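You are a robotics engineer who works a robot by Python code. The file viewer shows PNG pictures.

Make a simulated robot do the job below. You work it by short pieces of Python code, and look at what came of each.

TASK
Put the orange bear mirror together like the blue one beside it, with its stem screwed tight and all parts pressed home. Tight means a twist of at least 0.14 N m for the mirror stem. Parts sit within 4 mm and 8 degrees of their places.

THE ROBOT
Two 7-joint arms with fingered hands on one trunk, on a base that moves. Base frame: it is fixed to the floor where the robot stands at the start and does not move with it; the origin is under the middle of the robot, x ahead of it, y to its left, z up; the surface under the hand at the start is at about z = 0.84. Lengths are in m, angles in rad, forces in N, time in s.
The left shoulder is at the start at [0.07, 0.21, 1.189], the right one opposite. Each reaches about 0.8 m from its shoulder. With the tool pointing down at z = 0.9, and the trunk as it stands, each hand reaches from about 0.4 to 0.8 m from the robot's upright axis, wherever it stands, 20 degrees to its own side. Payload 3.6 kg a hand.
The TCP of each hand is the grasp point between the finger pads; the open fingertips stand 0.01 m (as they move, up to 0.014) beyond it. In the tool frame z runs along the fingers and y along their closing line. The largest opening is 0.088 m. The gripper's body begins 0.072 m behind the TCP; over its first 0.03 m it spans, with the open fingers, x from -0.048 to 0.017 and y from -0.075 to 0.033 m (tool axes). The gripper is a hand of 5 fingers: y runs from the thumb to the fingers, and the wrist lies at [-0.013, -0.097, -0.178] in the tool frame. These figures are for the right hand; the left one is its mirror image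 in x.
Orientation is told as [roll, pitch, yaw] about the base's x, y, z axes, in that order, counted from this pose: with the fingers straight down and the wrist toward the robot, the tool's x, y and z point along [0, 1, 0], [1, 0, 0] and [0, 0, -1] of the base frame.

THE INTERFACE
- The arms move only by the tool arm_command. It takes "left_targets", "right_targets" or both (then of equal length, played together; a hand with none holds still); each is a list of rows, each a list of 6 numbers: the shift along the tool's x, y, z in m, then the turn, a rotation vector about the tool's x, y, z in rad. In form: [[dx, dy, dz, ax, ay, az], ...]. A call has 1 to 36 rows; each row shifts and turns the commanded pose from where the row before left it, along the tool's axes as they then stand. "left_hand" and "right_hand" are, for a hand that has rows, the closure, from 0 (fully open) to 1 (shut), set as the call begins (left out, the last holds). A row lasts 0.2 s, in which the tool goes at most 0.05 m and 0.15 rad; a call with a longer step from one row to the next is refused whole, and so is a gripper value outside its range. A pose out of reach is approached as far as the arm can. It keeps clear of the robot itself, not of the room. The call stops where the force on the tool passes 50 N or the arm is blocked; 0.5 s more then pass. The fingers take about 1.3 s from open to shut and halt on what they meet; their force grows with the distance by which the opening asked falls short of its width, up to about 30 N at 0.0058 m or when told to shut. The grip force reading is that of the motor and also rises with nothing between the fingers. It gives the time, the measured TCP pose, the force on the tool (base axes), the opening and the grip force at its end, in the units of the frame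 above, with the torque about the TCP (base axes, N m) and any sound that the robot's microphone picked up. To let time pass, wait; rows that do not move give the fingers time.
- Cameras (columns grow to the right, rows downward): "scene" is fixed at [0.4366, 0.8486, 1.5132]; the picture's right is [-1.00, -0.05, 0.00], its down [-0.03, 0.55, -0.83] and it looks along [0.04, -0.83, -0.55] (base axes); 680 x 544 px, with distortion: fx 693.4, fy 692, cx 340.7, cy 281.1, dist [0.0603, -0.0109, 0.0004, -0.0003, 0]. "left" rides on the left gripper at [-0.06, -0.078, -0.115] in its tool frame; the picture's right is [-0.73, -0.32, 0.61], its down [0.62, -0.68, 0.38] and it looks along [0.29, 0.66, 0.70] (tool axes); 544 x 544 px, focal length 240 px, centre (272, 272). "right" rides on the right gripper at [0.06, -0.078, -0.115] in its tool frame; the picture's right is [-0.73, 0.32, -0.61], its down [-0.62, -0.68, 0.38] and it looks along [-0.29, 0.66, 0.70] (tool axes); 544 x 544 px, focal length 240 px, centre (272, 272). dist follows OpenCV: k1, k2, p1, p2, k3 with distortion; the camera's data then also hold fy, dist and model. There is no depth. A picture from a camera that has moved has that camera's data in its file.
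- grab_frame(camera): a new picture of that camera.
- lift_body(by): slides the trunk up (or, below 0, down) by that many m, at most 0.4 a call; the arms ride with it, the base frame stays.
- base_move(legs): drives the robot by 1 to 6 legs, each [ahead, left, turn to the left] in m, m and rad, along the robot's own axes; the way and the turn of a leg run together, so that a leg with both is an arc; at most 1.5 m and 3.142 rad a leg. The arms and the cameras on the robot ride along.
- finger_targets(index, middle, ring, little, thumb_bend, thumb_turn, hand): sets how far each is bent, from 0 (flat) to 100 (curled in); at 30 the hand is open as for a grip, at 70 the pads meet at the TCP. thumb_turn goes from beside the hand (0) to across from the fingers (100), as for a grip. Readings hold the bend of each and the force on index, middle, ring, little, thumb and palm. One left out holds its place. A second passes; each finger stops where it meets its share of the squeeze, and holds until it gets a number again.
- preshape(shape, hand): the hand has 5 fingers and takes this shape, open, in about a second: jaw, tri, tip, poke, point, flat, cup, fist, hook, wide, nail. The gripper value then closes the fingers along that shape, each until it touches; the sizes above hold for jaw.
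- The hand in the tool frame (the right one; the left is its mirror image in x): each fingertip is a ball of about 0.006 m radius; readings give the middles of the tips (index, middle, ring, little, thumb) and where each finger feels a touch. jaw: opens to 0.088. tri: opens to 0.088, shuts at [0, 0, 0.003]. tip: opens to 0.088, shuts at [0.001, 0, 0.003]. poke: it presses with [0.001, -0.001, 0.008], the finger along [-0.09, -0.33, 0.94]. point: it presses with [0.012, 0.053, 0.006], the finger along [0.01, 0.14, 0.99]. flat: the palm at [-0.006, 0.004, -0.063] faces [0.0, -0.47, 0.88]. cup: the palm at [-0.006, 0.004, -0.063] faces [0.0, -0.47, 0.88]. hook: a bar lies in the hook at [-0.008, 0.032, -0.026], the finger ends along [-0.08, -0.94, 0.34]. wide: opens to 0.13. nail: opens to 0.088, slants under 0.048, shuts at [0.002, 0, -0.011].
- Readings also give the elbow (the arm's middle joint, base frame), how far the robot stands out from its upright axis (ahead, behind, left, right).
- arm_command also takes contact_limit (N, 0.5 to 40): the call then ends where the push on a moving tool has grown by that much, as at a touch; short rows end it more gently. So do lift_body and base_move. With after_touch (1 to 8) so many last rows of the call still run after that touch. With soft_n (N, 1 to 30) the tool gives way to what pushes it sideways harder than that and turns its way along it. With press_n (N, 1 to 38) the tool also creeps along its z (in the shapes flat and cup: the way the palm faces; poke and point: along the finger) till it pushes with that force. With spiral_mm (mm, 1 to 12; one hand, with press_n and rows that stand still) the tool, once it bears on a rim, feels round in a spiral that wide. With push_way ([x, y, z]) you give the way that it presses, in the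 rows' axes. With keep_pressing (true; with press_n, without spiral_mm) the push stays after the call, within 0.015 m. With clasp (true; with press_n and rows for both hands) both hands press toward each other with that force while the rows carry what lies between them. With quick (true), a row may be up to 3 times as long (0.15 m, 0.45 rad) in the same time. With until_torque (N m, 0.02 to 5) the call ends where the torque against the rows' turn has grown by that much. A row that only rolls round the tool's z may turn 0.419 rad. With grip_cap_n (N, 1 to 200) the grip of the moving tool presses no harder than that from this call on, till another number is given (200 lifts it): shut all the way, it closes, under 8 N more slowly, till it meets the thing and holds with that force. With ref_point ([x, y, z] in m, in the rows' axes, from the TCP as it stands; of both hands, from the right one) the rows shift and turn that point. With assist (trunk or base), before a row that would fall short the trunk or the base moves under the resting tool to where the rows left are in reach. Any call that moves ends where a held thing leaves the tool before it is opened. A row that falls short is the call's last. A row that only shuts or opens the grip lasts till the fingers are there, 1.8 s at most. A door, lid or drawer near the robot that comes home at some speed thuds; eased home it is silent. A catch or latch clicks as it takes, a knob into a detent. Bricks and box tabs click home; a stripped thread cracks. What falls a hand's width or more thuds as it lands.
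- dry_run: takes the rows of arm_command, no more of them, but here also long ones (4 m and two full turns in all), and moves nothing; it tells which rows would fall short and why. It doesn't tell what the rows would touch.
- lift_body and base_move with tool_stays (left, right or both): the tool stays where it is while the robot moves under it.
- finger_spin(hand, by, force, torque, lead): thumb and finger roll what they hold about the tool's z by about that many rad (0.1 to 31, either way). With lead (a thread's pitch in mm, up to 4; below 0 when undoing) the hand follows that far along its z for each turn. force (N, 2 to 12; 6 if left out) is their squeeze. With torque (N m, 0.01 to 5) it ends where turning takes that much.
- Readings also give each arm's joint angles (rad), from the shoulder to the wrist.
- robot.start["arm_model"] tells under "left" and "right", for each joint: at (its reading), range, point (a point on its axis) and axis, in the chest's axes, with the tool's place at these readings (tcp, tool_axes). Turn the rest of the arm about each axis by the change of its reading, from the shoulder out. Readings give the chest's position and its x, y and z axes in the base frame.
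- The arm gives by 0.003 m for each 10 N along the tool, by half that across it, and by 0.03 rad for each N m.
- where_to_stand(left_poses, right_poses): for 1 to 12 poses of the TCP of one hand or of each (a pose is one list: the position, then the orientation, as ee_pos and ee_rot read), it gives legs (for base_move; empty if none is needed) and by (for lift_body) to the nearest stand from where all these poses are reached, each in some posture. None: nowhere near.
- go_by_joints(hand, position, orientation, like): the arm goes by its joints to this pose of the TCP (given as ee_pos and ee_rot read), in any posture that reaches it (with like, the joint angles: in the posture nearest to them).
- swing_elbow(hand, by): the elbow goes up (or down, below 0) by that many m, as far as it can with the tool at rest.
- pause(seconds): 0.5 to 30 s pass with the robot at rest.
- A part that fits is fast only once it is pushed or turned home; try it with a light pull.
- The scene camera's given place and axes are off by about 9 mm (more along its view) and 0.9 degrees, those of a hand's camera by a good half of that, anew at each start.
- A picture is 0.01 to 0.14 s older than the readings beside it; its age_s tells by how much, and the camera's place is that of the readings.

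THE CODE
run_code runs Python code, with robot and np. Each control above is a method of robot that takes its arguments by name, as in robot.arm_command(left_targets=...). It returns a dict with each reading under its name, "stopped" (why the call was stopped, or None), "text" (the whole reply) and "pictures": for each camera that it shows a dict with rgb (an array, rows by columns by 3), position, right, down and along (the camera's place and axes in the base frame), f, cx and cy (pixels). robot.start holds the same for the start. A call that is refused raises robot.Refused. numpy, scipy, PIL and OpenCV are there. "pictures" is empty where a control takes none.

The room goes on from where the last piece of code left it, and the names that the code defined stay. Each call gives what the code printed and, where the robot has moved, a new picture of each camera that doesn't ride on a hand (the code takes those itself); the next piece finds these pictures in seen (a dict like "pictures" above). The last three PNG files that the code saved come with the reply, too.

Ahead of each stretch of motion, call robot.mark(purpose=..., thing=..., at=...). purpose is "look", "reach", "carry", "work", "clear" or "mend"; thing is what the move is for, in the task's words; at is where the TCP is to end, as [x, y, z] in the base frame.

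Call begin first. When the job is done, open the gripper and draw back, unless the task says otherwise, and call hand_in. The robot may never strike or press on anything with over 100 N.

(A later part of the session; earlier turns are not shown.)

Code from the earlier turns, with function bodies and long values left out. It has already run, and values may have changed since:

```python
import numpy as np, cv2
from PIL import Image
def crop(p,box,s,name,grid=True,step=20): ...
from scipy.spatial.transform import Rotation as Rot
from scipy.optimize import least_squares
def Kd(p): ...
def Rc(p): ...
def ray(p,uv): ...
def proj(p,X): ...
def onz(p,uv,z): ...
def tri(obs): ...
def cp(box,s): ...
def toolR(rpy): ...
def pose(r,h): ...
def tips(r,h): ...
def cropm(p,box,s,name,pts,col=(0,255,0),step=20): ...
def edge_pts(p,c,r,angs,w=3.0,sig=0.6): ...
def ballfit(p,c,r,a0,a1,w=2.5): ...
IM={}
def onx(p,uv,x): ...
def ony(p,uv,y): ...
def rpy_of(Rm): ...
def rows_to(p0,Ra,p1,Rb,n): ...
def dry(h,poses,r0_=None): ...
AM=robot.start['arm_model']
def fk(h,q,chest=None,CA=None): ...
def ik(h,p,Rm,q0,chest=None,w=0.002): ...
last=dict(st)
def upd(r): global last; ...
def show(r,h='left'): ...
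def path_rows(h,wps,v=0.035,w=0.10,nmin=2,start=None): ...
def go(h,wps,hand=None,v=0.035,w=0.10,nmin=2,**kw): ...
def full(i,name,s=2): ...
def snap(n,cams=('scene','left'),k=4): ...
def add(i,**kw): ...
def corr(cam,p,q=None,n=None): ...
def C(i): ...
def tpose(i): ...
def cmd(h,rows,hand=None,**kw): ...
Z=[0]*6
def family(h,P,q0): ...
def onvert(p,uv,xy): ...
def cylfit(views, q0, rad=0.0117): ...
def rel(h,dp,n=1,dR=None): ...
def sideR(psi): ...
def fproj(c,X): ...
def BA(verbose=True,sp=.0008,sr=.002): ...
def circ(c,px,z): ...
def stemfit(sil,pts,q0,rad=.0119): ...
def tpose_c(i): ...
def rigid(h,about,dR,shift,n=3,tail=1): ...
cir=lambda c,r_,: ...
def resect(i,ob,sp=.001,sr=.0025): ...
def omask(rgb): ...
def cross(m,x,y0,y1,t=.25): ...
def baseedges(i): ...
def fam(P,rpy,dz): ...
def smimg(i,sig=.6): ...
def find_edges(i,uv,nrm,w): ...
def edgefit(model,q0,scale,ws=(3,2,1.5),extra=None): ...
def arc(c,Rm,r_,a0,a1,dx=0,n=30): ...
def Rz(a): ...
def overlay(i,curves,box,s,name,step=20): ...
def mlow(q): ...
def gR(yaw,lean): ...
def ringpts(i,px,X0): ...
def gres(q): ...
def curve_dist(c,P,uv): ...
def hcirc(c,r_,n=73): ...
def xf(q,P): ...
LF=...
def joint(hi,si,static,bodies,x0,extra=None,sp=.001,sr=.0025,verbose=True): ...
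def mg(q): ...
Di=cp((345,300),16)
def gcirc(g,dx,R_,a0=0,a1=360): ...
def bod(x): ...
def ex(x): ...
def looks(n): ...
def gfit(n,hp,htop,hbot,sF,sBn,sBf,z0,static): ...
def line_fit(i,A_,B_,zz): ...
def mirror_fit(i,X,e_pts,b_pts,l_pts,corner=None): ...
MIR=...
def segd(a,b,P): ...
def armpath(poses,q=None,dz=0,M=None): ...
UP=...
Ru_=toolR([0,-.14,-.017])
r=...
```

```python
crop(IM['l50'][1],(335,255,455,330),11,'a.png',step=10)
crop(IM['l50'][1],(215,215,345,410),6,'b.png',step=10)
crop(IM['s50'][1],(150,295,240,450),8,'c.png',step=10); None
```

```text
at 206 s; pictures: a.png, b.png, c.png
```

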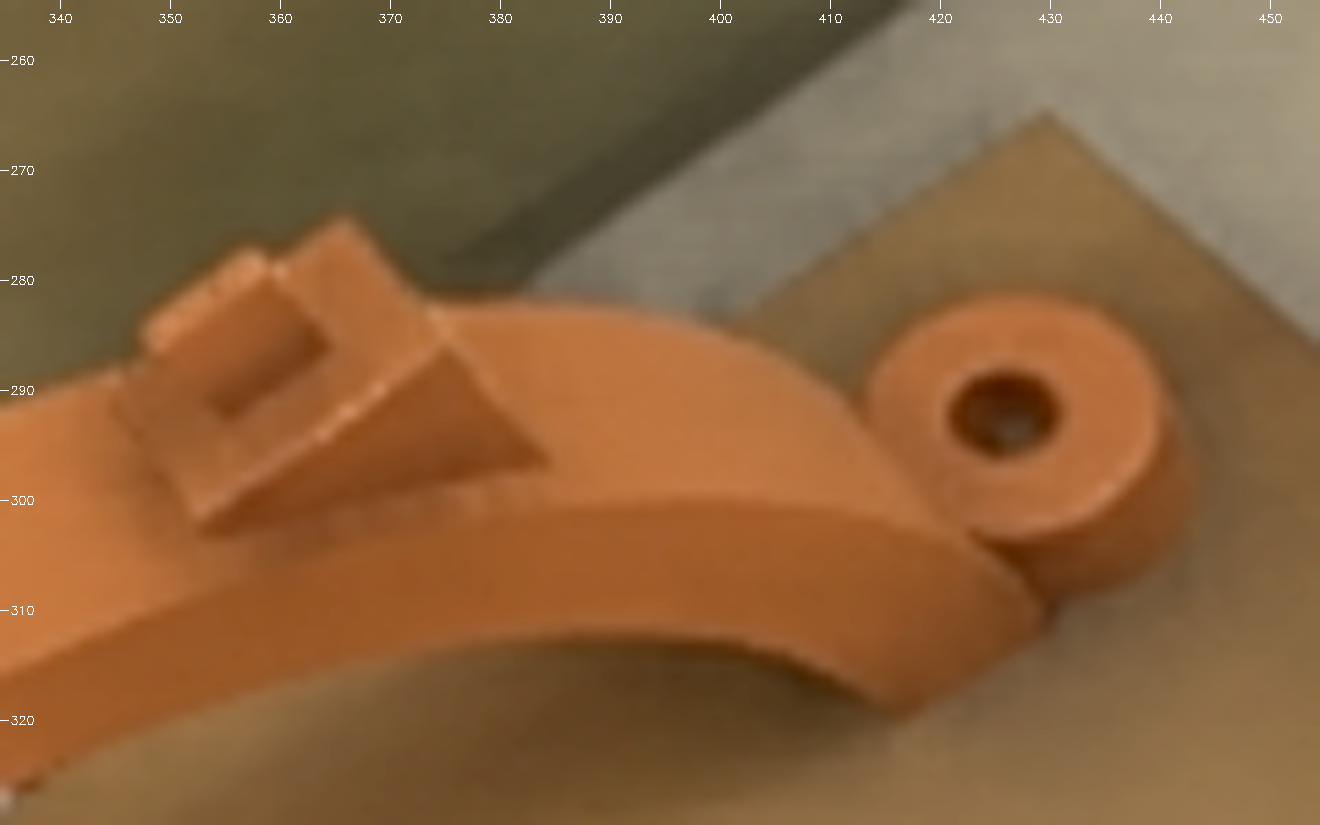

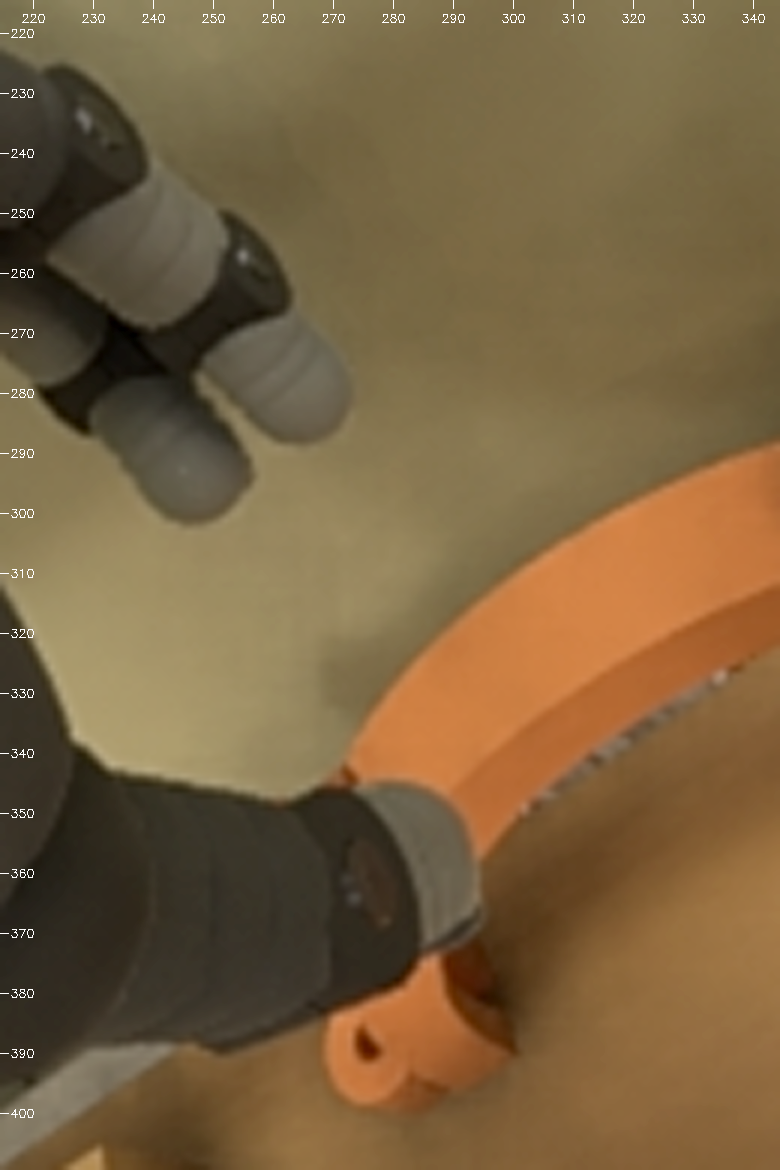

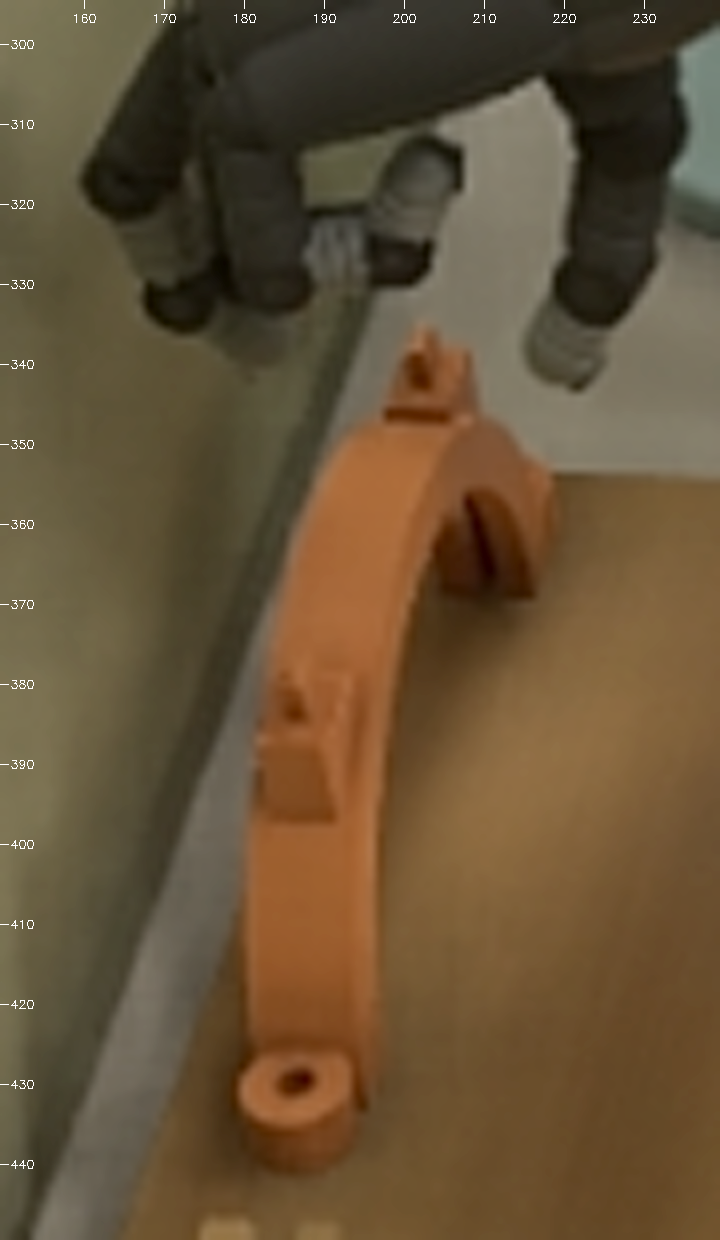

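```python
A5=cp((335,255),11);B5=cp((215,215),6);C5=cp((150,295),8)
def UFm(dm):
    hz,bx,by0,by1,bz,bzb,tx,ty0,ty1,tz=dm
    U={'holeR':(0,-.0756,hz),'holeL':(0,.0756,hz),'inF':(-.0089,-.0575,0),'inB':(.0089,-.0575,0),'outF':(-.0089,-.0695,0),'LinF':(-.0089,.0575,0),'LoutF':(-.0089,.0695,0),'LoutB':(.0089,.0695,0),'LinB':(.0089,.0575,0)}
    for s_,n_ in((-1,'R'),(1,'L')):
        for f_,m_ in((-1,'F'),(1,'B')):
            U[f'b{n_}o{m_}']=(f_*bx,s_*by1,bz);U[f'b{n_}i{m_}']=(f_*bx,s_*by0,bz);U[f'b{n_}b{m_}']=(f_*bx,s_*by1,bzb)
            U[f't{n_}o{m_}']=(f_*tx,s_*ty1,bz);U[f't{n_}i{m_}']=(f_*tx,s_*ty0,bz);U[f'T{n_}o{m_}']=(f_*tx,s_*ty1,tz);U[f'T{n_}i{m_}']=(f_*tx,s_*ty0,tz)
    return U
hp=dict(holeR=A5(1004,412),inF=A5(905,718),outF=A5(1052,622),bRoB=A5(345,215),bRoF=A5(447,343),bRiF=A5(200,520),bRiB=A5(110,385),bRbF=A5(548,465),tRiF=A5(228,420),tRoF=A5(330,345),TRoF=A5(272,275),TRiF=A5(160,355),TRoB=A5(252,248),TRiB=A5(142,325),holeL=B5(368,1042),LinF=B5(517,1052))
sp_=dict(holeL=C5(297,1080),LoutF=C5(368,1112),inF=C5(535,597),inB=C5(442,595),bLbB=C5(258,820),bLbF=C5(335,820),bLoB=C5(258,738),bLoF=C5(325,738),bRiB=C5(387,405),bRiF=C5(455,407))
outF=[A5(*u) for u in[(0,675),(200,592),(400,530),(600,502),(800,505),(930,530)]]+[B5(*u) for u in[(470,785),(600,680),(760,595)]]
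inFc=[A5(*u) for u in[(100,745),(300,672),(500,638),(700,635),(820,670)]]+[B5(*u) for u in[(520,810),(620,730),(720,672)]]
outB=[A5(*u) for u in[(0,407),(100,372),(500,302),(650,313),(780,360)]]+[B5(*u) for u in[(360,730),(450,620),(600,520),(760,448)]]
def ucirc(q,dx,R_,a0=0,a1=180):
    an=np.radians(np.linspace(a0,a1,121)); return xf(q,np.stack([np.full_like(an,dx),R_*np.cos(an),R_*np.sin(an)],1))
def bod(x):
    q=np.r_[x[:3],0,0,x[3]]; U=UFm(x[4:14])
    return [('h','p',xf(q,U[k]),uv,1) for k,uv in hp.items()]+[('s','p',xf(q,U[k]),uv,1) for k,uv in sp_.items()]+[('h','c',ucirc(q,-.0089,.0695),outF,1),('h','c',ucirc(q,-.0089,.0575),inFc,1),('h','c',ucirc(q,.0089,.0695),outB,1)]
X50=joint('l50','s50',{},bod,[.682,.147,.85,-.017,.014,.006,.033,.053,.065,.047,.002,.039,.047,.0745],extra=lambda x:[(x[2]-.85)/.0005])
np.set_printoptions(precision=4,suppress=True); print(X50)
UD=X50[4:14]; UF=UFm(UD)
print('tcp corr',tpose_c('l50'), rpy_of(tpose_c('l50')[1]))
for yy in (.14,.15,.16): print('knuckle',ony(C('s50'),C5(80,178),yy))
print('table back edge',onz(C('l50'),A5(530,275),.842),onz(C('l50'),A5(905,0),.842),'shadow edge',onz(C('l50'),A5(450,260),.842))
print('tips',tips(last,'left'))
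```

```text
cam [ 0.0005  0.0003 -0.0001 -0.003   0.0034  0.0011] 
res [[-0.1, 0.1], [-0.8, 0.5], [0.4, 0.4], [-0.2, 0.1], [-0.0, 0.1], [-0.1, -0.3], [0.1, -0.1], [0.4, -0.0], [-0.2, -0.2], [0.3, -0.2], [-0.1, 0.1], [0.1, 0.0], [-0.2, -0.0], [-0.0, 0.1], [0.1, -0.4], [0.2, 0.6], [-0.2, 0.1], [-0.0, -0.9], [0.4, -0.0], [0.1, -0.1], [1.4, -0.4], [0.4, -0.1], [-0.4, 0.4], [-0.1, 0.7], [-0.4, 0.2], [-0.8, 0.2], [0.2, 0.1, -0.3, 0.1, 0.3, -0.2, 1.8, 1.1, 0.9], [-0.3, -0.5, 0.1, 0.0, 0.3, -0.2, -0.1, -0.2], [-0.1, -0.0, 0.0, -0.1, 0.2, -0.2, -0.9, 0.0, -0.0], [0.1]]
sd [0.0003 0.0006 0.0004 0.0028 0.0004 0.0001 0.0003 0.0002 0.0002 0.0005 0.0001 0.0002 0.0002 0.0003]
[ 0.6834  0.1451  0.8502 -0.0182  0.0115  0.0057  0.0344  0.0514  0.0633  0.0467  0.0013  0.039   0.0465  0.0719]
tcp corr (array([0.668 , 0.1482, 0.9628]), array([[ 0.0191,  0.9906,  0.1353],
       [ 0.9998, -0.0191, -0.0014],
       [ 0.0012,  0.1353, -0.9908]])) [ 0.0012 -0.1357 -0.0193]
knuckle [0.7224 0.14   0.9848]
knuckle [0.7184 0.15   0.9923]
knuckle [0.7144 0.16   0.9998]
table back edge [0.7258 0.0854 0.842 ] [0.7262 0.0491 0.842 ] shadow edge [0.7318 0.0895 0.842 ]
tips [[0.692  0.1418 0.9639]
 [0.6921 0.157  0.9648]
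 [0.6544 0.1714 1.0102]
 [0.654  0.1807 1.0156]
 [0.6431 0.1514 0.9574]]
at 206 s; pictures: none, as the robot has not moved
```

```python
pc,Rc_=tpose_c('l50'); pm,Rm=pose(last,'left'); off=pm-pc
Ru_=toolR([0,-.09,-.018])
r=go('left',[(np.array([.6765,.1452,.94])+off,Ru_),(np.array([.6775,.1452,.9162])+off,Ru_)],v=0.005,contact_limit=4)
print(r['left_elbow'])
snap(51)
crop(IM['l51'][1],(200,200,460,400),5,'a.png',step=20)
crop(IM['s51'][1],(150,310,240,450),8,'c.png',step=10); None
```

```text
t 209.0 stop None | left [0.6786, 0.145, 0.9158] [-0.003, -0.093, -0.019] F [0.2, 0.3, 0.0] M [-0.02, -0.03, -0.03] gap 0.0342 grip 0.1 ff [0.1, 0.0, 0.0, 0.0, 0.0, 0.0]
    ["left joints allow a turn about the tool's z of: [0.175, -1.047]"]
[0.328, 0.3031, 1.1967]
at 209 s; pictures: scene, a.png, c.png
```

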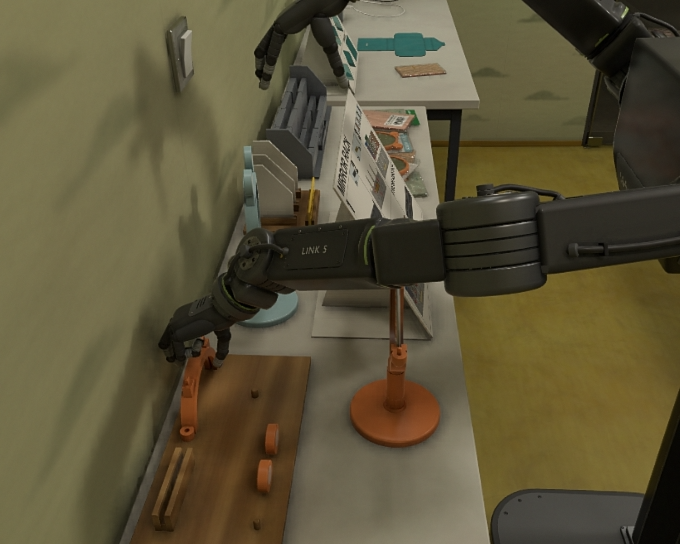

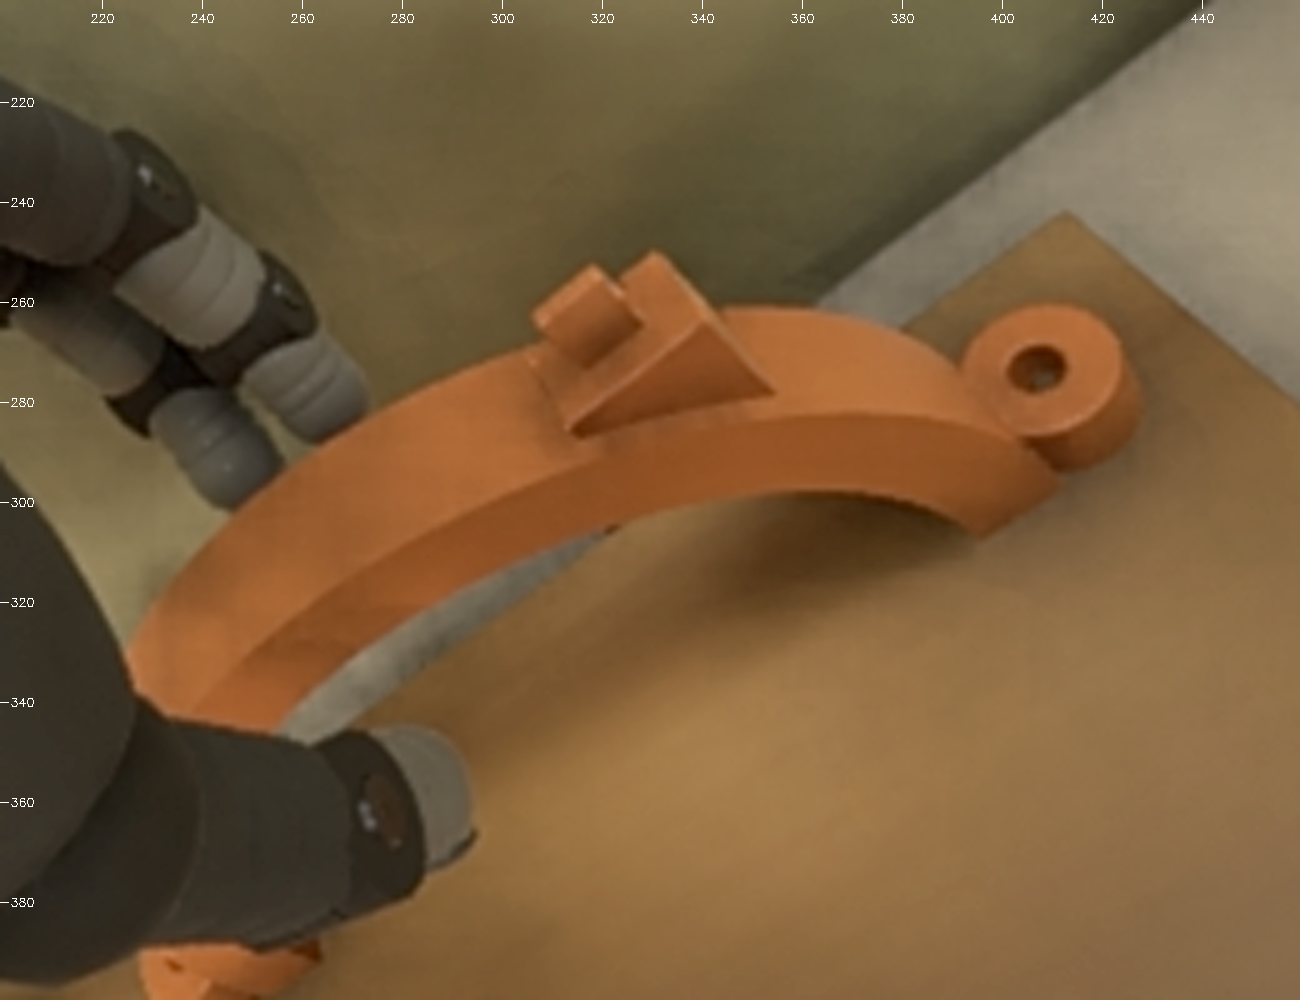

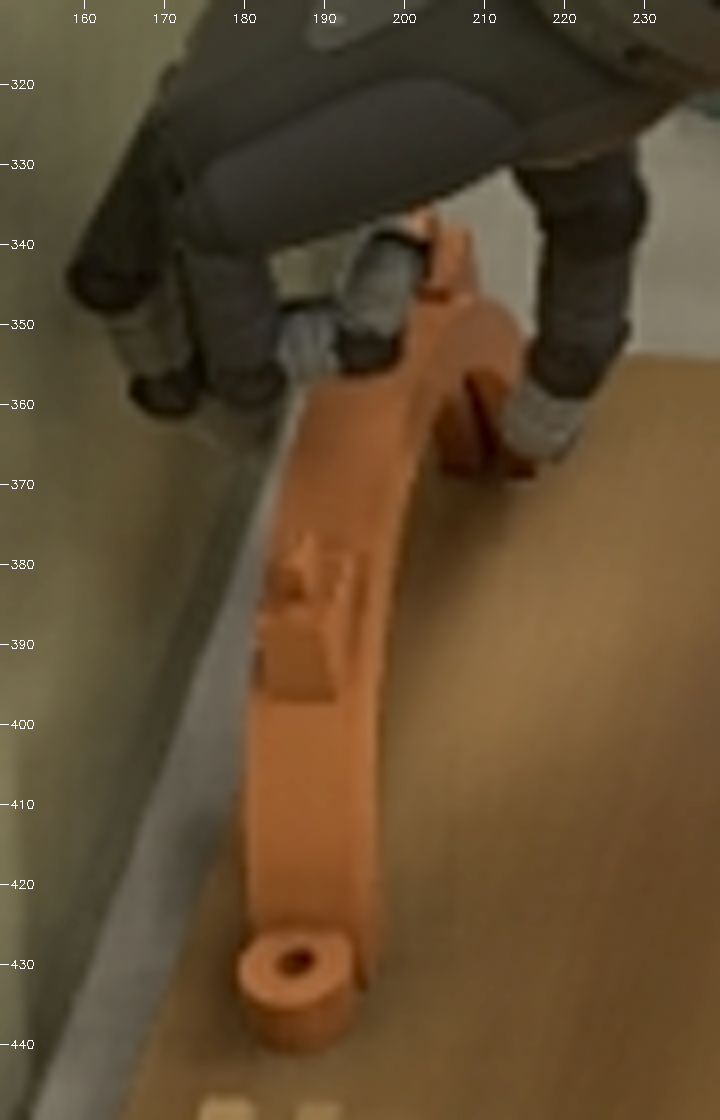

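```python
A6_=cp((200,200),5)
def inhand(i,hp,curves,q0):
    """frame pose from a hand picture; returns pose in base (per that picture's camera) and in tool axes"""
    c_=C(i)
    def res(q):
        o=[np.ravel(fproj(c_,xf(q,UF[k]))-np.array(uv)) for k,uv in hp.items()]+[curve_dist(c_,ucirc(q,dx,R_),np.array(px)) for dx,R_,px in curves]
        res.o=o; return np.concatenate(o)
    f=least_squares(res,q0,x_scale=[.001]*3+[.01]*3,loss='soft_l1',f_scale=.6); res(f.x); q=f.x
    print('res',[np.round(o,1).tolist() for o in res.o]); print('sd',.4*np.sqrt(np.diag(np.linalg.inv(f.jac.T@f.jac))))
    pt,Rt=tpose_c(i); print('pose',q,'in tool',Rt.T@(q[:3]-pt)); return q,Rt.T@(q[:3]-pt),Rt.T@Rot.from_rotvec(q[3:]).as_matrix()
hp=dict(holeR=A6_(1037,367),inF=A6_(982,540),outF=A6_(1063,482),bRoB=A6_(657,250),bRoF=A6_(707,313),bRiF=A6_(568,425),bRbF=A6_(776,392),tRoF=A6_(642,322),TRoB=A6_(595,264),TRiB=A6_(532,315),holeL=A6_(175,965),LinF=A6_(321,957))
cur=[(-.0089,.0695,[A6_(*u) for u in[(200,705),(300,610),(450,515),(650,441),(800,416),(950,421)]]),(-.0089,.0575,[A6_(*u) for u in[(300,697),(400,622),(550,547),(700,502),(850,492),(930,510)]]),(.0089,.0695,[A6_(*u) for u in[(140,630),(220,528),(400,398),(500,358),(800,309),(900,328)]])]
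q51,pin,Rin=inhand('l51',hp,cur,np.r_[X50[:3],0,0,X50[3]])
pt,Rt=tpose_c('l51'); Rq=Rot.from_rotvec(q51[3:]).as_matrix()
print('tips in frame',(np.array(last['left_fingertips'])@Rt.T+pt-q51[:3])@Rq)
```

```text
res [[-0.2, 0.1], [-0.7, 0.2], [0.2, 0.7], [-0.4, -0.0], [-0.1, 1.2], [0.1, -0.2], [0.0, 0.3], [0.7, -0.1], [-0.4, 0.0], [0.2, -0.5], [0.6, -2.8], [0.1, 1.4], [0.8, 0.0, -0.6, -0.0, 0.6, 0.4], [-1.0, -0.6, -0.2, 0.0, 0.4, 0.5], [0.8, 0.4, -0.3, 0.4, 0.2, -0.7]]
sd [0.0004 0.0001 0.0004 0.0022 0.0041 0.0045]
pose [ 0.6838  0.1466  0.8516  0.0024 -0.0074 -0.0159] in tool [ 0.0024 -0.0009  0.0657]
tips in frame [[ 0.0194 -0.0104  0.0639]
 [ 0.0193  0.0048  0.0647]
 [-0.0162  0.0191  0.1119]
 [-0.0164  0.0284  0.1173]
 [-0.0299 -0.0015  0.0599]]
at 209 s; pictures: none, as the robot has not moved
```

```python
r=cmd('left',[Z]*9,hand=1.0,grip_cap_n=14)
print(r['left_fingertips'])
snap(52)
crop(IM['l52'][1],(200,220,460,420),5,'a.png',step=20); None
```

```text
t 212.2 stop None | left [0.6789, 0.1451, 0.9156] [-0.003, -0.093, -0.017] F [-0.1, 0.2, -0.3] M [-0.02, 0.01, 0.04] gap 0.0108 grip 13.9 ff [8.3, 5.6, 0.1, 0.0, 14.2, 0.1]
    ['left_mean force: [-0.02, -0.03, 0.02]', 'left_touch: [[-0.0094, 0.0067, 0.0028], [0.0076, 0.008, 0.0031], -, -, [-0.0001, -0.0113, 0.0034]]', 'right_mean force: [-0.05, 0.0, -0.02]', "left joints allow a turn about the tool's z of: [0.175, -1.047]"]
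[[-0.0087, 0.0112, 0.004], [0.0083, 0.0111, 0.0037], [0.021, -0.0044, -0.0544], [0.0304, -0.0047, -0.0591], [0.0005, -0.0135, 0.0037]]
at 212 s; pictures: scene, a.png
```

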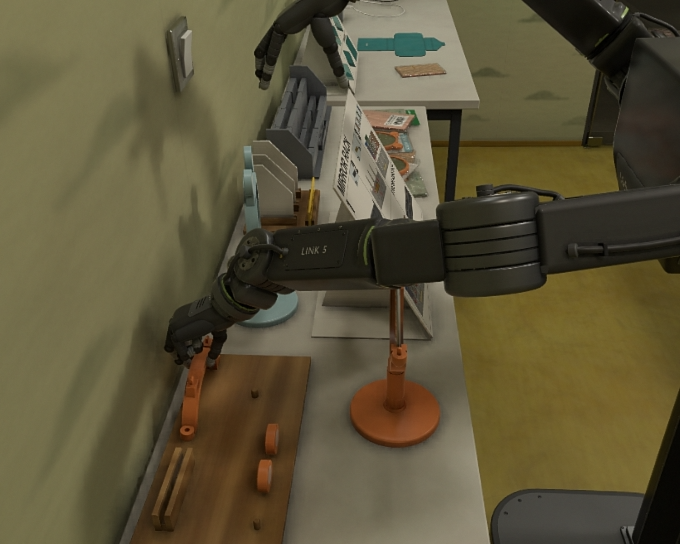

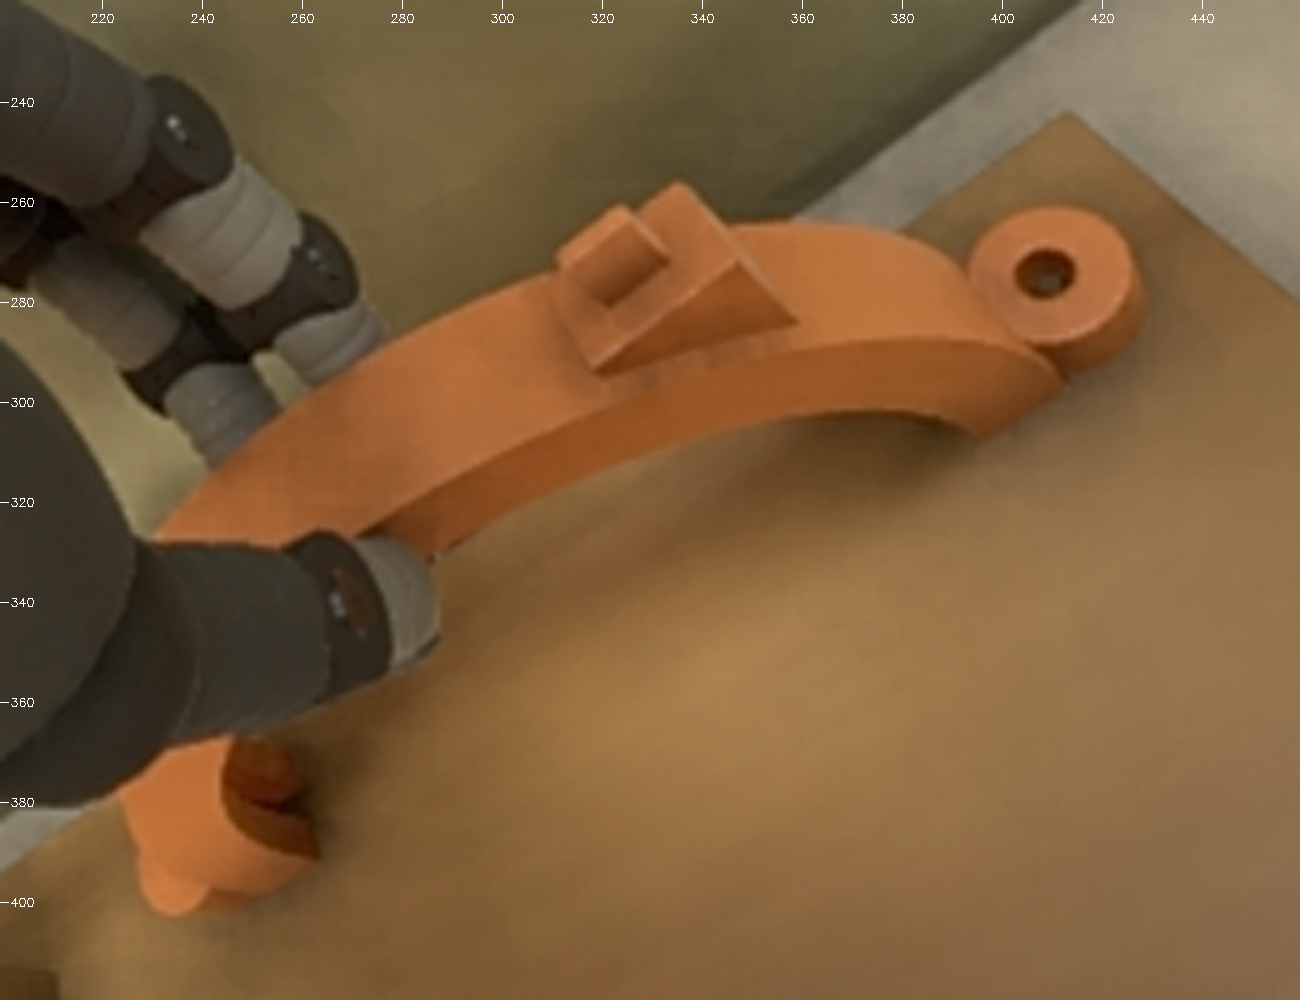

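```python
A7_=cp((200,220),5)
hp=dict(holeR=A7_(1045,273),inF=A7_(982,442),outF=A7_(1068,387),bRoB=A7_(680,181),bRoF=A7_(737,257),bRiF=A7_(594,367),bRbF=A7_(798,322),tRoF=A7_(670,258),TRoB=A7_(622,205),TRiB=A7_(557,256),LinF=A7_(321,857))
cur=[(-.0089,.0695,[A7_(*u) for u in[(400,507),(500,452),(650,387),(800,348),(950,338)]]),(-.0089,.0575,[A7_(*u) for u in[(470,533),(560,484),(700,434),(850,409),(930,418)]]),(.0089,.0695,[A7_(*u) for u in[(165,522),(260,428),(420,325),(520,282),(820,223),(920,240)]])]
q52,pin,Rin=inhand('l52',hp,cur,q51)
pt,Rt=tpose_c('l52'); Rq=Rot.from_rotvec(q52[3:]).as_matrix()
print('tips in frame',(np.array(last['left_fingertips'])@Rt.T+pt-q52[:3])@Rq)
FR=np.array([.4123,.162,1.0105]); FY=.005
def tcp_for(pf,yaw=FY,pin=None,Rin_=None):
    Rt=Rz(yaw)@Rin_.T; return pf-Rt@pin,Rt
ph,Rh=tcp_for(FR+[0,0,.042],FY,pin,Rin); print(ph,rpy_of(Rh))
```

```text
res [[-0.0, -0.0], [-0.2, 0.1], [-0.1, 0.2], [-0.2, -0.2], [0.1, 0.6], [-0.3, -0.3], [0.2, 0.1], [0.3, 0.1], [-0.3, -0.2], [0.0, -0.6], [0.1, -0.1], [0.3, 0.1, -0.4, -0.1, 0.3], [0.2, -0.6, -0.4, 0.1, 0.7], [0.1, -0.2, -0.4, 0.0, 0.3, -0.4]]
sd [0.0002 0.0001 0.0003 0.0019 0.003  0.0023]
pose [ 0.6844  0.1465  0.8519  0.0005 -0.0992 -0.0273] in tool [ 0.0022 -0.0004  0.0652]
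tips in frame [[ 0.0119 -0.0105  0.0612]
 [ 0.0117  0.0065  0.0615]
 [-0.0037  0.0193  0.1196]
 [-0.0041  0.0287  0.1242]
 [-0.0129 -0.0015  0.0616]]
[0.413  0.1601 1.1178] [-0.0043  0.0033  0.0136]
at 212 s; pictures: none, as the robot has not moved
```

```python
robot.mark(purpose="carry", thing="upper frame", at=[0.413,0.160,1.076])
r=cmd('left',rel('left',[-0.0006,0,0.006],2)+rel('left',[-0.0012,0,0.012],2),contact_limit=6)
if r['stopped'] is None:
    r=go('left',[([.668,.146,.975],None),([.60,.152,1.075],toolR([0,-.06,-.005])),([.48,.159,1.135],Rh),([.425,.160,1.13],Rh),(ph,Rh)],v=0.028)
snap(53)
crop(IM['l53'][1],(200,220,460,420),5,'a.png',step=20)
crop(IM['s53'][1],(370,215,430,375),8,'c.png',step=10); None
```

```text
t 213.9 stop None | left [0.6757, 0.1448, 0.934] [-0.003, -0.093, -0.019] F [0.1, -0.9, -0.5] M [-0.04, 0.0, 0.01] gap 0.0111 grip 14.3 ff [8.1, 5.6, 0.1, 0.0, 13.9, 0.0]
    ['left_touch: [[-0.0053, 0.0075, 0.0031], [0.0083, 0.0071, 0.0024], -, -, [0.0004, -0.0103, 0.0034]]', "left joints allow a turn about the tool's z of: [0.349, -1.047]"]
t 218.5 stop None | left [0.4136, 0.1591, 1.1179] [-0.003, 0.006, 0.016] F [0.2, 0.1, -0.5] M [0.0, 0.0, -0.01] gap 0.0106 grip 14.3 ff [7.0, 6.6, 0.0, 0.1, 13.5, 0.0]
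    ['left_touch: [[-0.0054, 0.0072, 0.0027], [0.0083, 0.0088, 0.0024], -, -, [0.0006, -0.0112, 0.0033]]', "left joints allow a turn about the tool's z of: [2.269, -1.396]"]
at 219 s; pictures: scene, a.png, c.png
```

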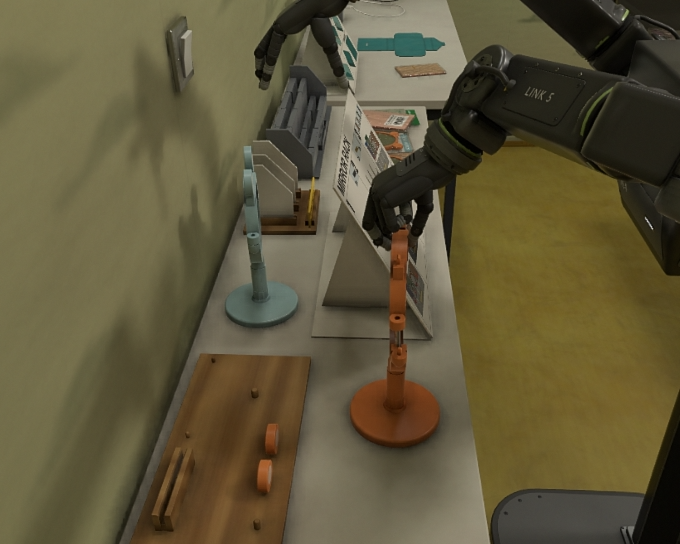

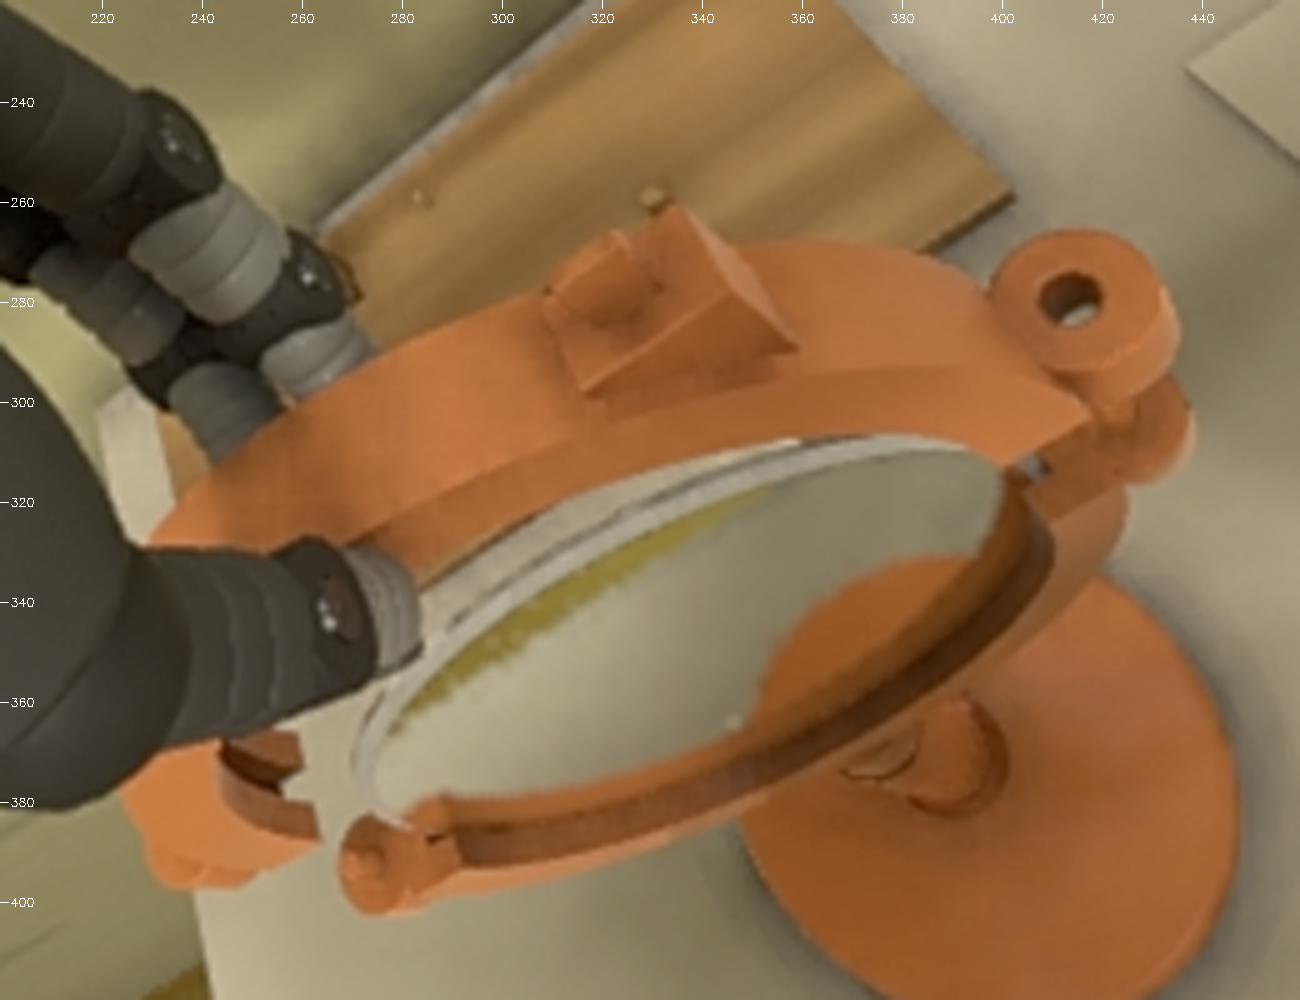

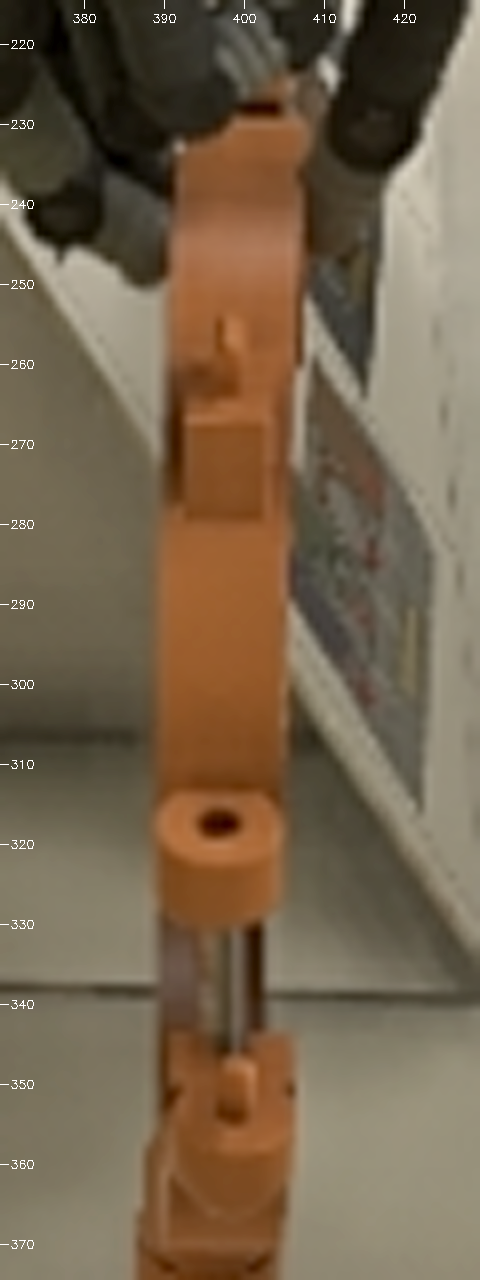

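```python
def looku(n):
    crop(IM[f'l{n}'][1],(300,250,445,345),9,'a.png',step=10)
    crop(IM[f'l{n}'][1],(215,290,335,410),9,'b.png',step=10)
    a=crop(IM[f's{n}'][1],(380,220,415,295),14,'c.png',step=5);b=crop(IM[f's{n}'][1],(380,295,415,370),14,'c.png',step=5);Image.fromarray(np.hstack([a,b])).save('c.png')
Au=cp((300,250),9);Bu=cp((215,290),9);Cu=cp((380,220),14);_Du=cp((380,295),14);Du=lambda X,Y:_Du(X-490,Y)
looku(53)
```

```text
at 219 s; pictures: a.png, b.png, c.png
```

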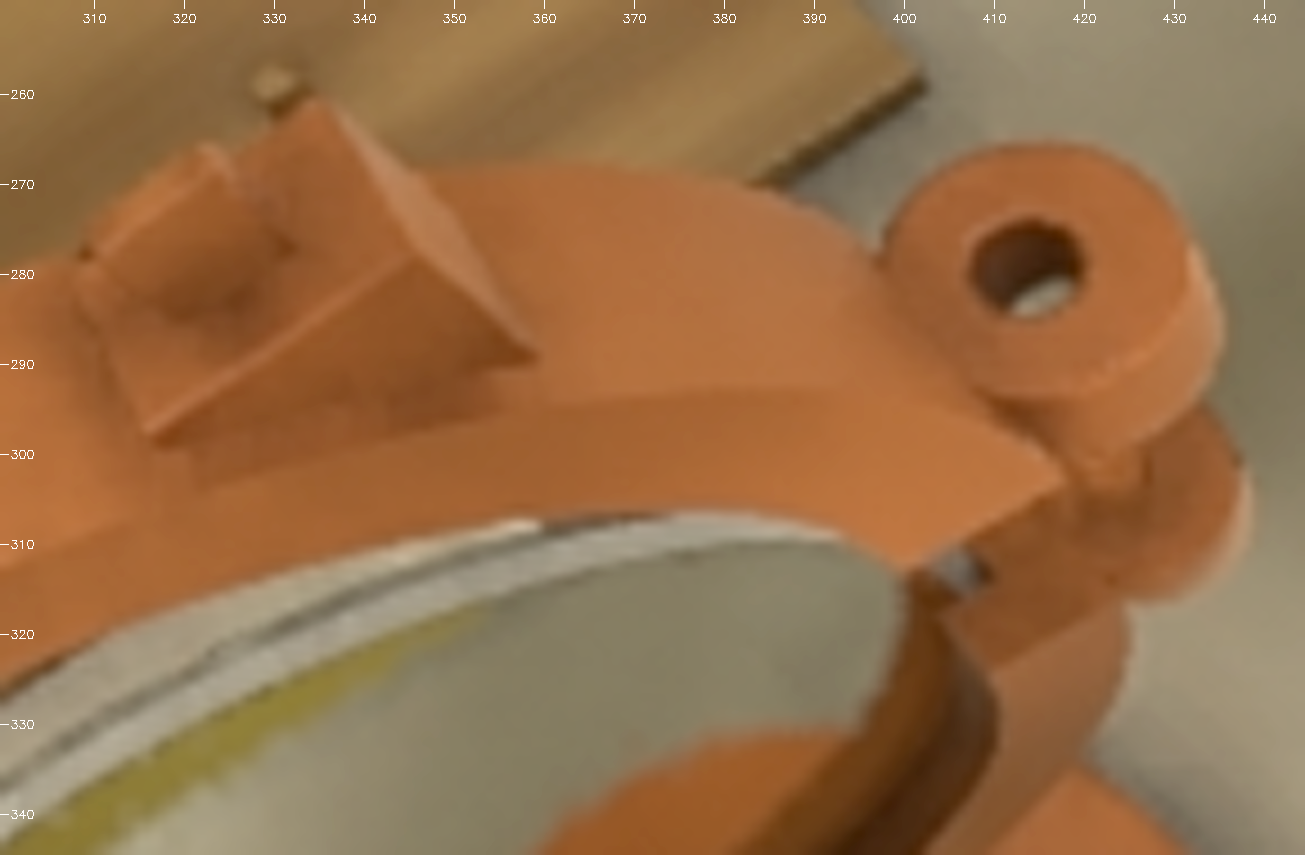

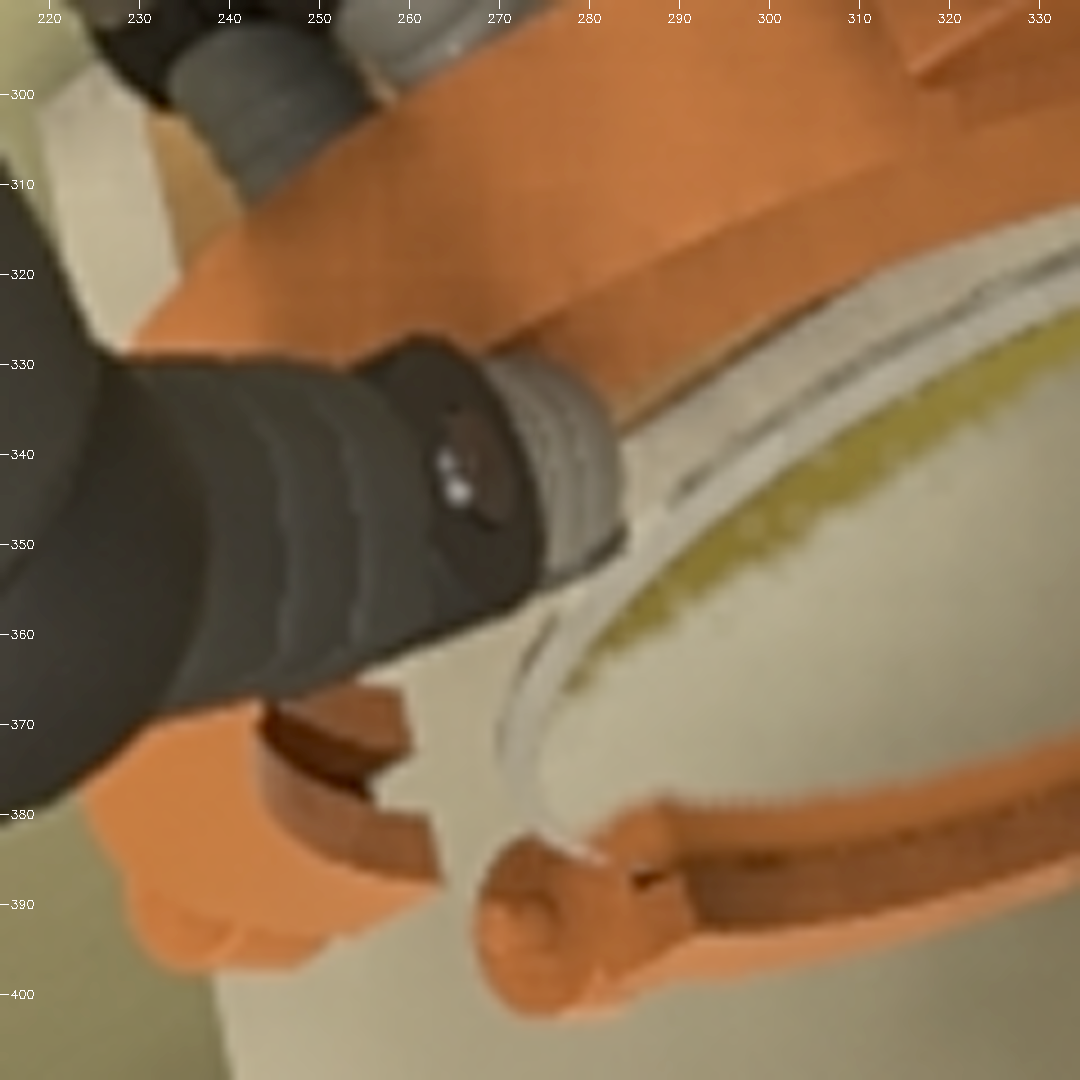

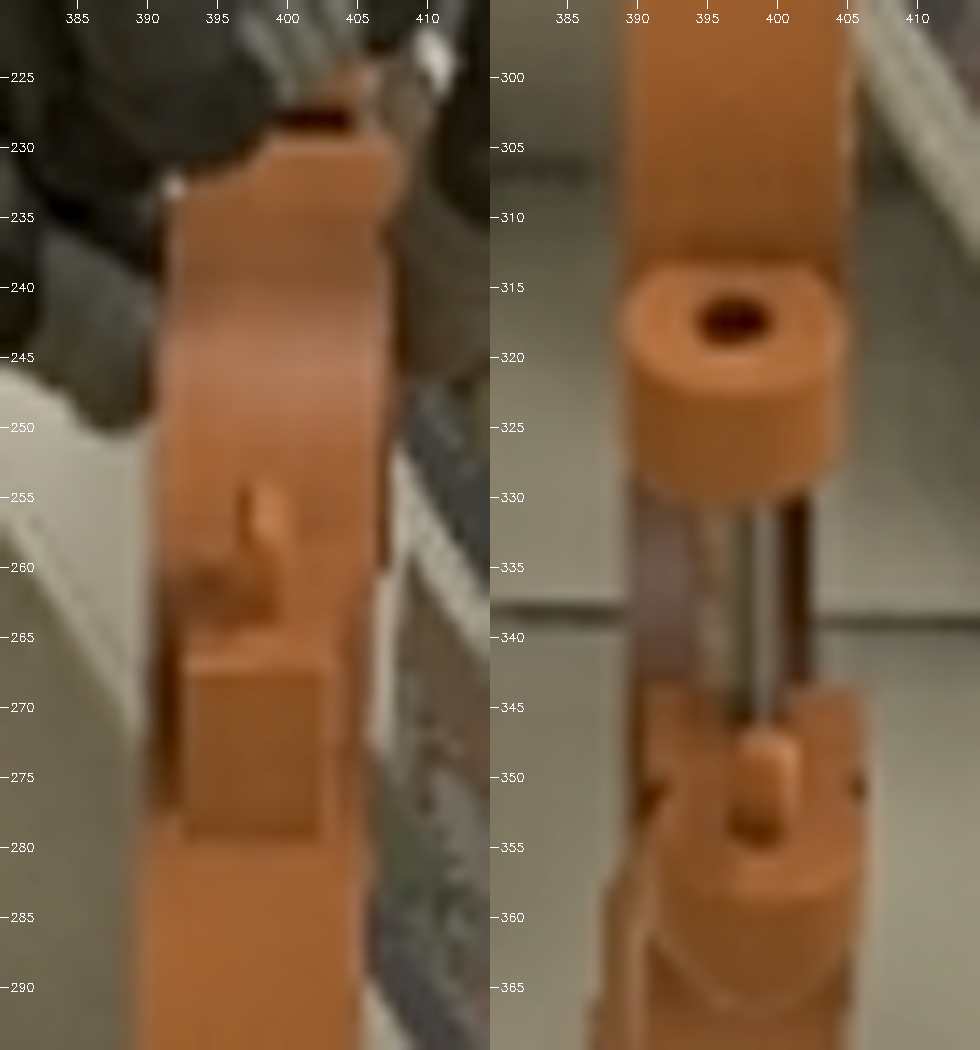

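```python
UF.update(LgrF=(-.0025,.0575,0),LgrB=(.0025,.0575,0))
LOWS=dict(LinB=Di(737,703),LinF=Di(990,702),LgrB=Di(832,703),LgrF=Di(898,703),pegL=Du(768,740))
def ufit(n,hp,hcur,sp_,scur,lowh,lowcur,static,q0):
    def bod(x):
        ql=np.r_[x[:3],0,0,x[3]]; q=x[4:10]
        o=[('h','p',xf(ql,LF[k]),uv,1) for k,uv in lowh.items()]+[('s','p',xf(ql,LF[k]),uv,1) for k,uv in LOWS.items()]
        o+=[('h','c',ucirc(ql,dx,R_,180,360),px,1) for dx,R_,px in lowcur]
        o+=[('h','p',xf(q,UF[k]),uv,1) for k,uv in hp.items()]+[('h','c',ucirc(q,dx,R_),px,1) for dx,R_,px in hcur]
        o+=[('s','p',xf(q,UF[k]),uv,1) for k,uv in sp_.items()]+[('s','c',ucirc(q,dx,R_),px,1) for dx,R_,px in scur]
        return o
    x=joint(f'l{n}',f's{n}',static,bod,np.r_[FR,FY,q0],extra=lambda x:[(x[2]-FR[2])/.0004,(x[1]-FR[1])/.0004,(x[0]-FR[0])/.0003,(x[3]-FY)/.002])
    q=x[4:10]; print('low',x[:4],'up',q,'rot deg rel',np.degrees(q[3:]-[0,0,x[3]]))
    for nm,P in(('far end',[0,-.0575,0]),('near end',[0,.0575,0]),('far hole',[0,-.0756,0]),('near hole',[0,.0756,0]),('top',[0,0,.06])):
        print(nm,Rz(x[3]).T@(xf(q,P)-x[:3])-P)
    return x
hp=dict(holeR=Au(1028,268),inF=Au(903,573),outF=Au(1068,480),bRoB=Au(322,96),bRoF=Au(416,255),bRiF=Au(146,433),bRbF=Au(542,358),TRoB=Au(210,142),LinF=Bu(445,885),LgrF=Bu(428,815),LgrB=Bu(413,750),LinB=Bu(401,688))
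hcur=[(-.0089,.0575,[Au(*u) for u in[(200,600),(400,537),(700,510),(820,527)]]+[Bu(*u) for u in [(900,268),(1050,212),(300,845),(370,874)]]),(.0089,.0695,[Au(*u) for u in[(550,161),(700,172),(820,212)]]+[Bu(*u) for u in[(150,318),(280,190),(480,55)]]),(-.0089,.0695,[Au(*u) for u in[(550,402),(700,388),(850,390)]]+[Bu(*u) for u in[(560,315),(700,240)]])]
sp_=dict(holeL=Du(733,320),bLbB=Cu(180,842),bLbF=Cu(322,842),bLoB=Cu(185,667),bLoF=Cu(325,667))
scur=[(.0089,.0695,[Cu(160,330),Cu(150,500),Cu(140,800),Cu(133,1000),Du(620,150)]),(-.0089,.0695,[Cu(390,300),Cu(380,520),Cu(365,900),Du(850,100),Du(848,230)])]
lowh=dict(inF=Au(995,672),outF=Au(1118,598),LinF=Bu(695,932),grF=Au(945,610))
lowcur=[(-.0089,.0575,[Bu(800,932),Bu(900,915),Bu(1050,868),Au(1000,725),Au(975,800)]),(-.0089,.0695,[Au(1130,650),Au(1100,735),Bu(800,968),Bu(950,935)])]
X53=ufit(53,hp,hcur,sp_,scur,lowh,lowcur,{'boardFR':Au(922,75)},np.r_[FR+[0,0,.042],0,0,-.05])
```

```text
cam [ 0.0009  0.0013  0.0004 -0.0018 -0.0005 -0.0022] 
res [[-0.4, -0.2], [-0.5, 0.4], [0.6, -0.1], [0.9, 0.4], [-0.6, 0.3], [0.3, -0.1], [-0.3, 0.2], [-0.2, -0.0], [-0.0, 0.0], [-0.3, -0.1], [-0.1, -0.2, 0.1, 0.5, -0.3], [0.4, -0.2, 0.1, -0.5], [0.0, -0.3], [-0.6, -0.2], [-0.4, -0.2], [0.1, -0.2], [0.4, -0.5], [0.4, -0.2], [0.1, 0.1], [-0.6, 0.1], [0.2, 0.1], [0.2, -0.3], [0.5, 0.7], [0.1, -0.0], [-0.3, -1.0, -0.2, -0.2, 0.3, -0.4, -0.0, 0.0], [-0.2, -0.2, 0.1, 0.3, 0.2, 0.3], [-0.5, -0.1, -0.0, 0.6, 0.1], [-0.4, 0.4], [0.1, -0.3], [0.2, -0.0], [-0.2, -0.2], [0.3, 0.1], [-0.3, -0.3, -0.1, -0.2, -0.1], [0.2, 0.3, 0.1, 0.2, 0.4], [0.3, 0.1, 0.1, 0.2]]
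sd [0.0002 0.0003 0.0003 0.0017 0.0002 0.0004 0.0004 0.0026 0.0026 0.0021]
low [0.4124 0.1621 1.0108 0.0061] up [ 0.4121  0.1615  1.052  -0.0266  0.0123 -0.0484] rot deg rel [-1.5215  0.7026 -3.1229]
far end [-0.0034 -0.0005  0.0428]
near end [ 0.0028 -0.0007  0.0397]
far hole [-0.0044 -0.0005  0.0433]
near hole [ 0.0038 -0.0008  0.0392]
top [0.0005 0.0009 0.0412]
at 219 s; pictures: none, as the robot has not moved
```

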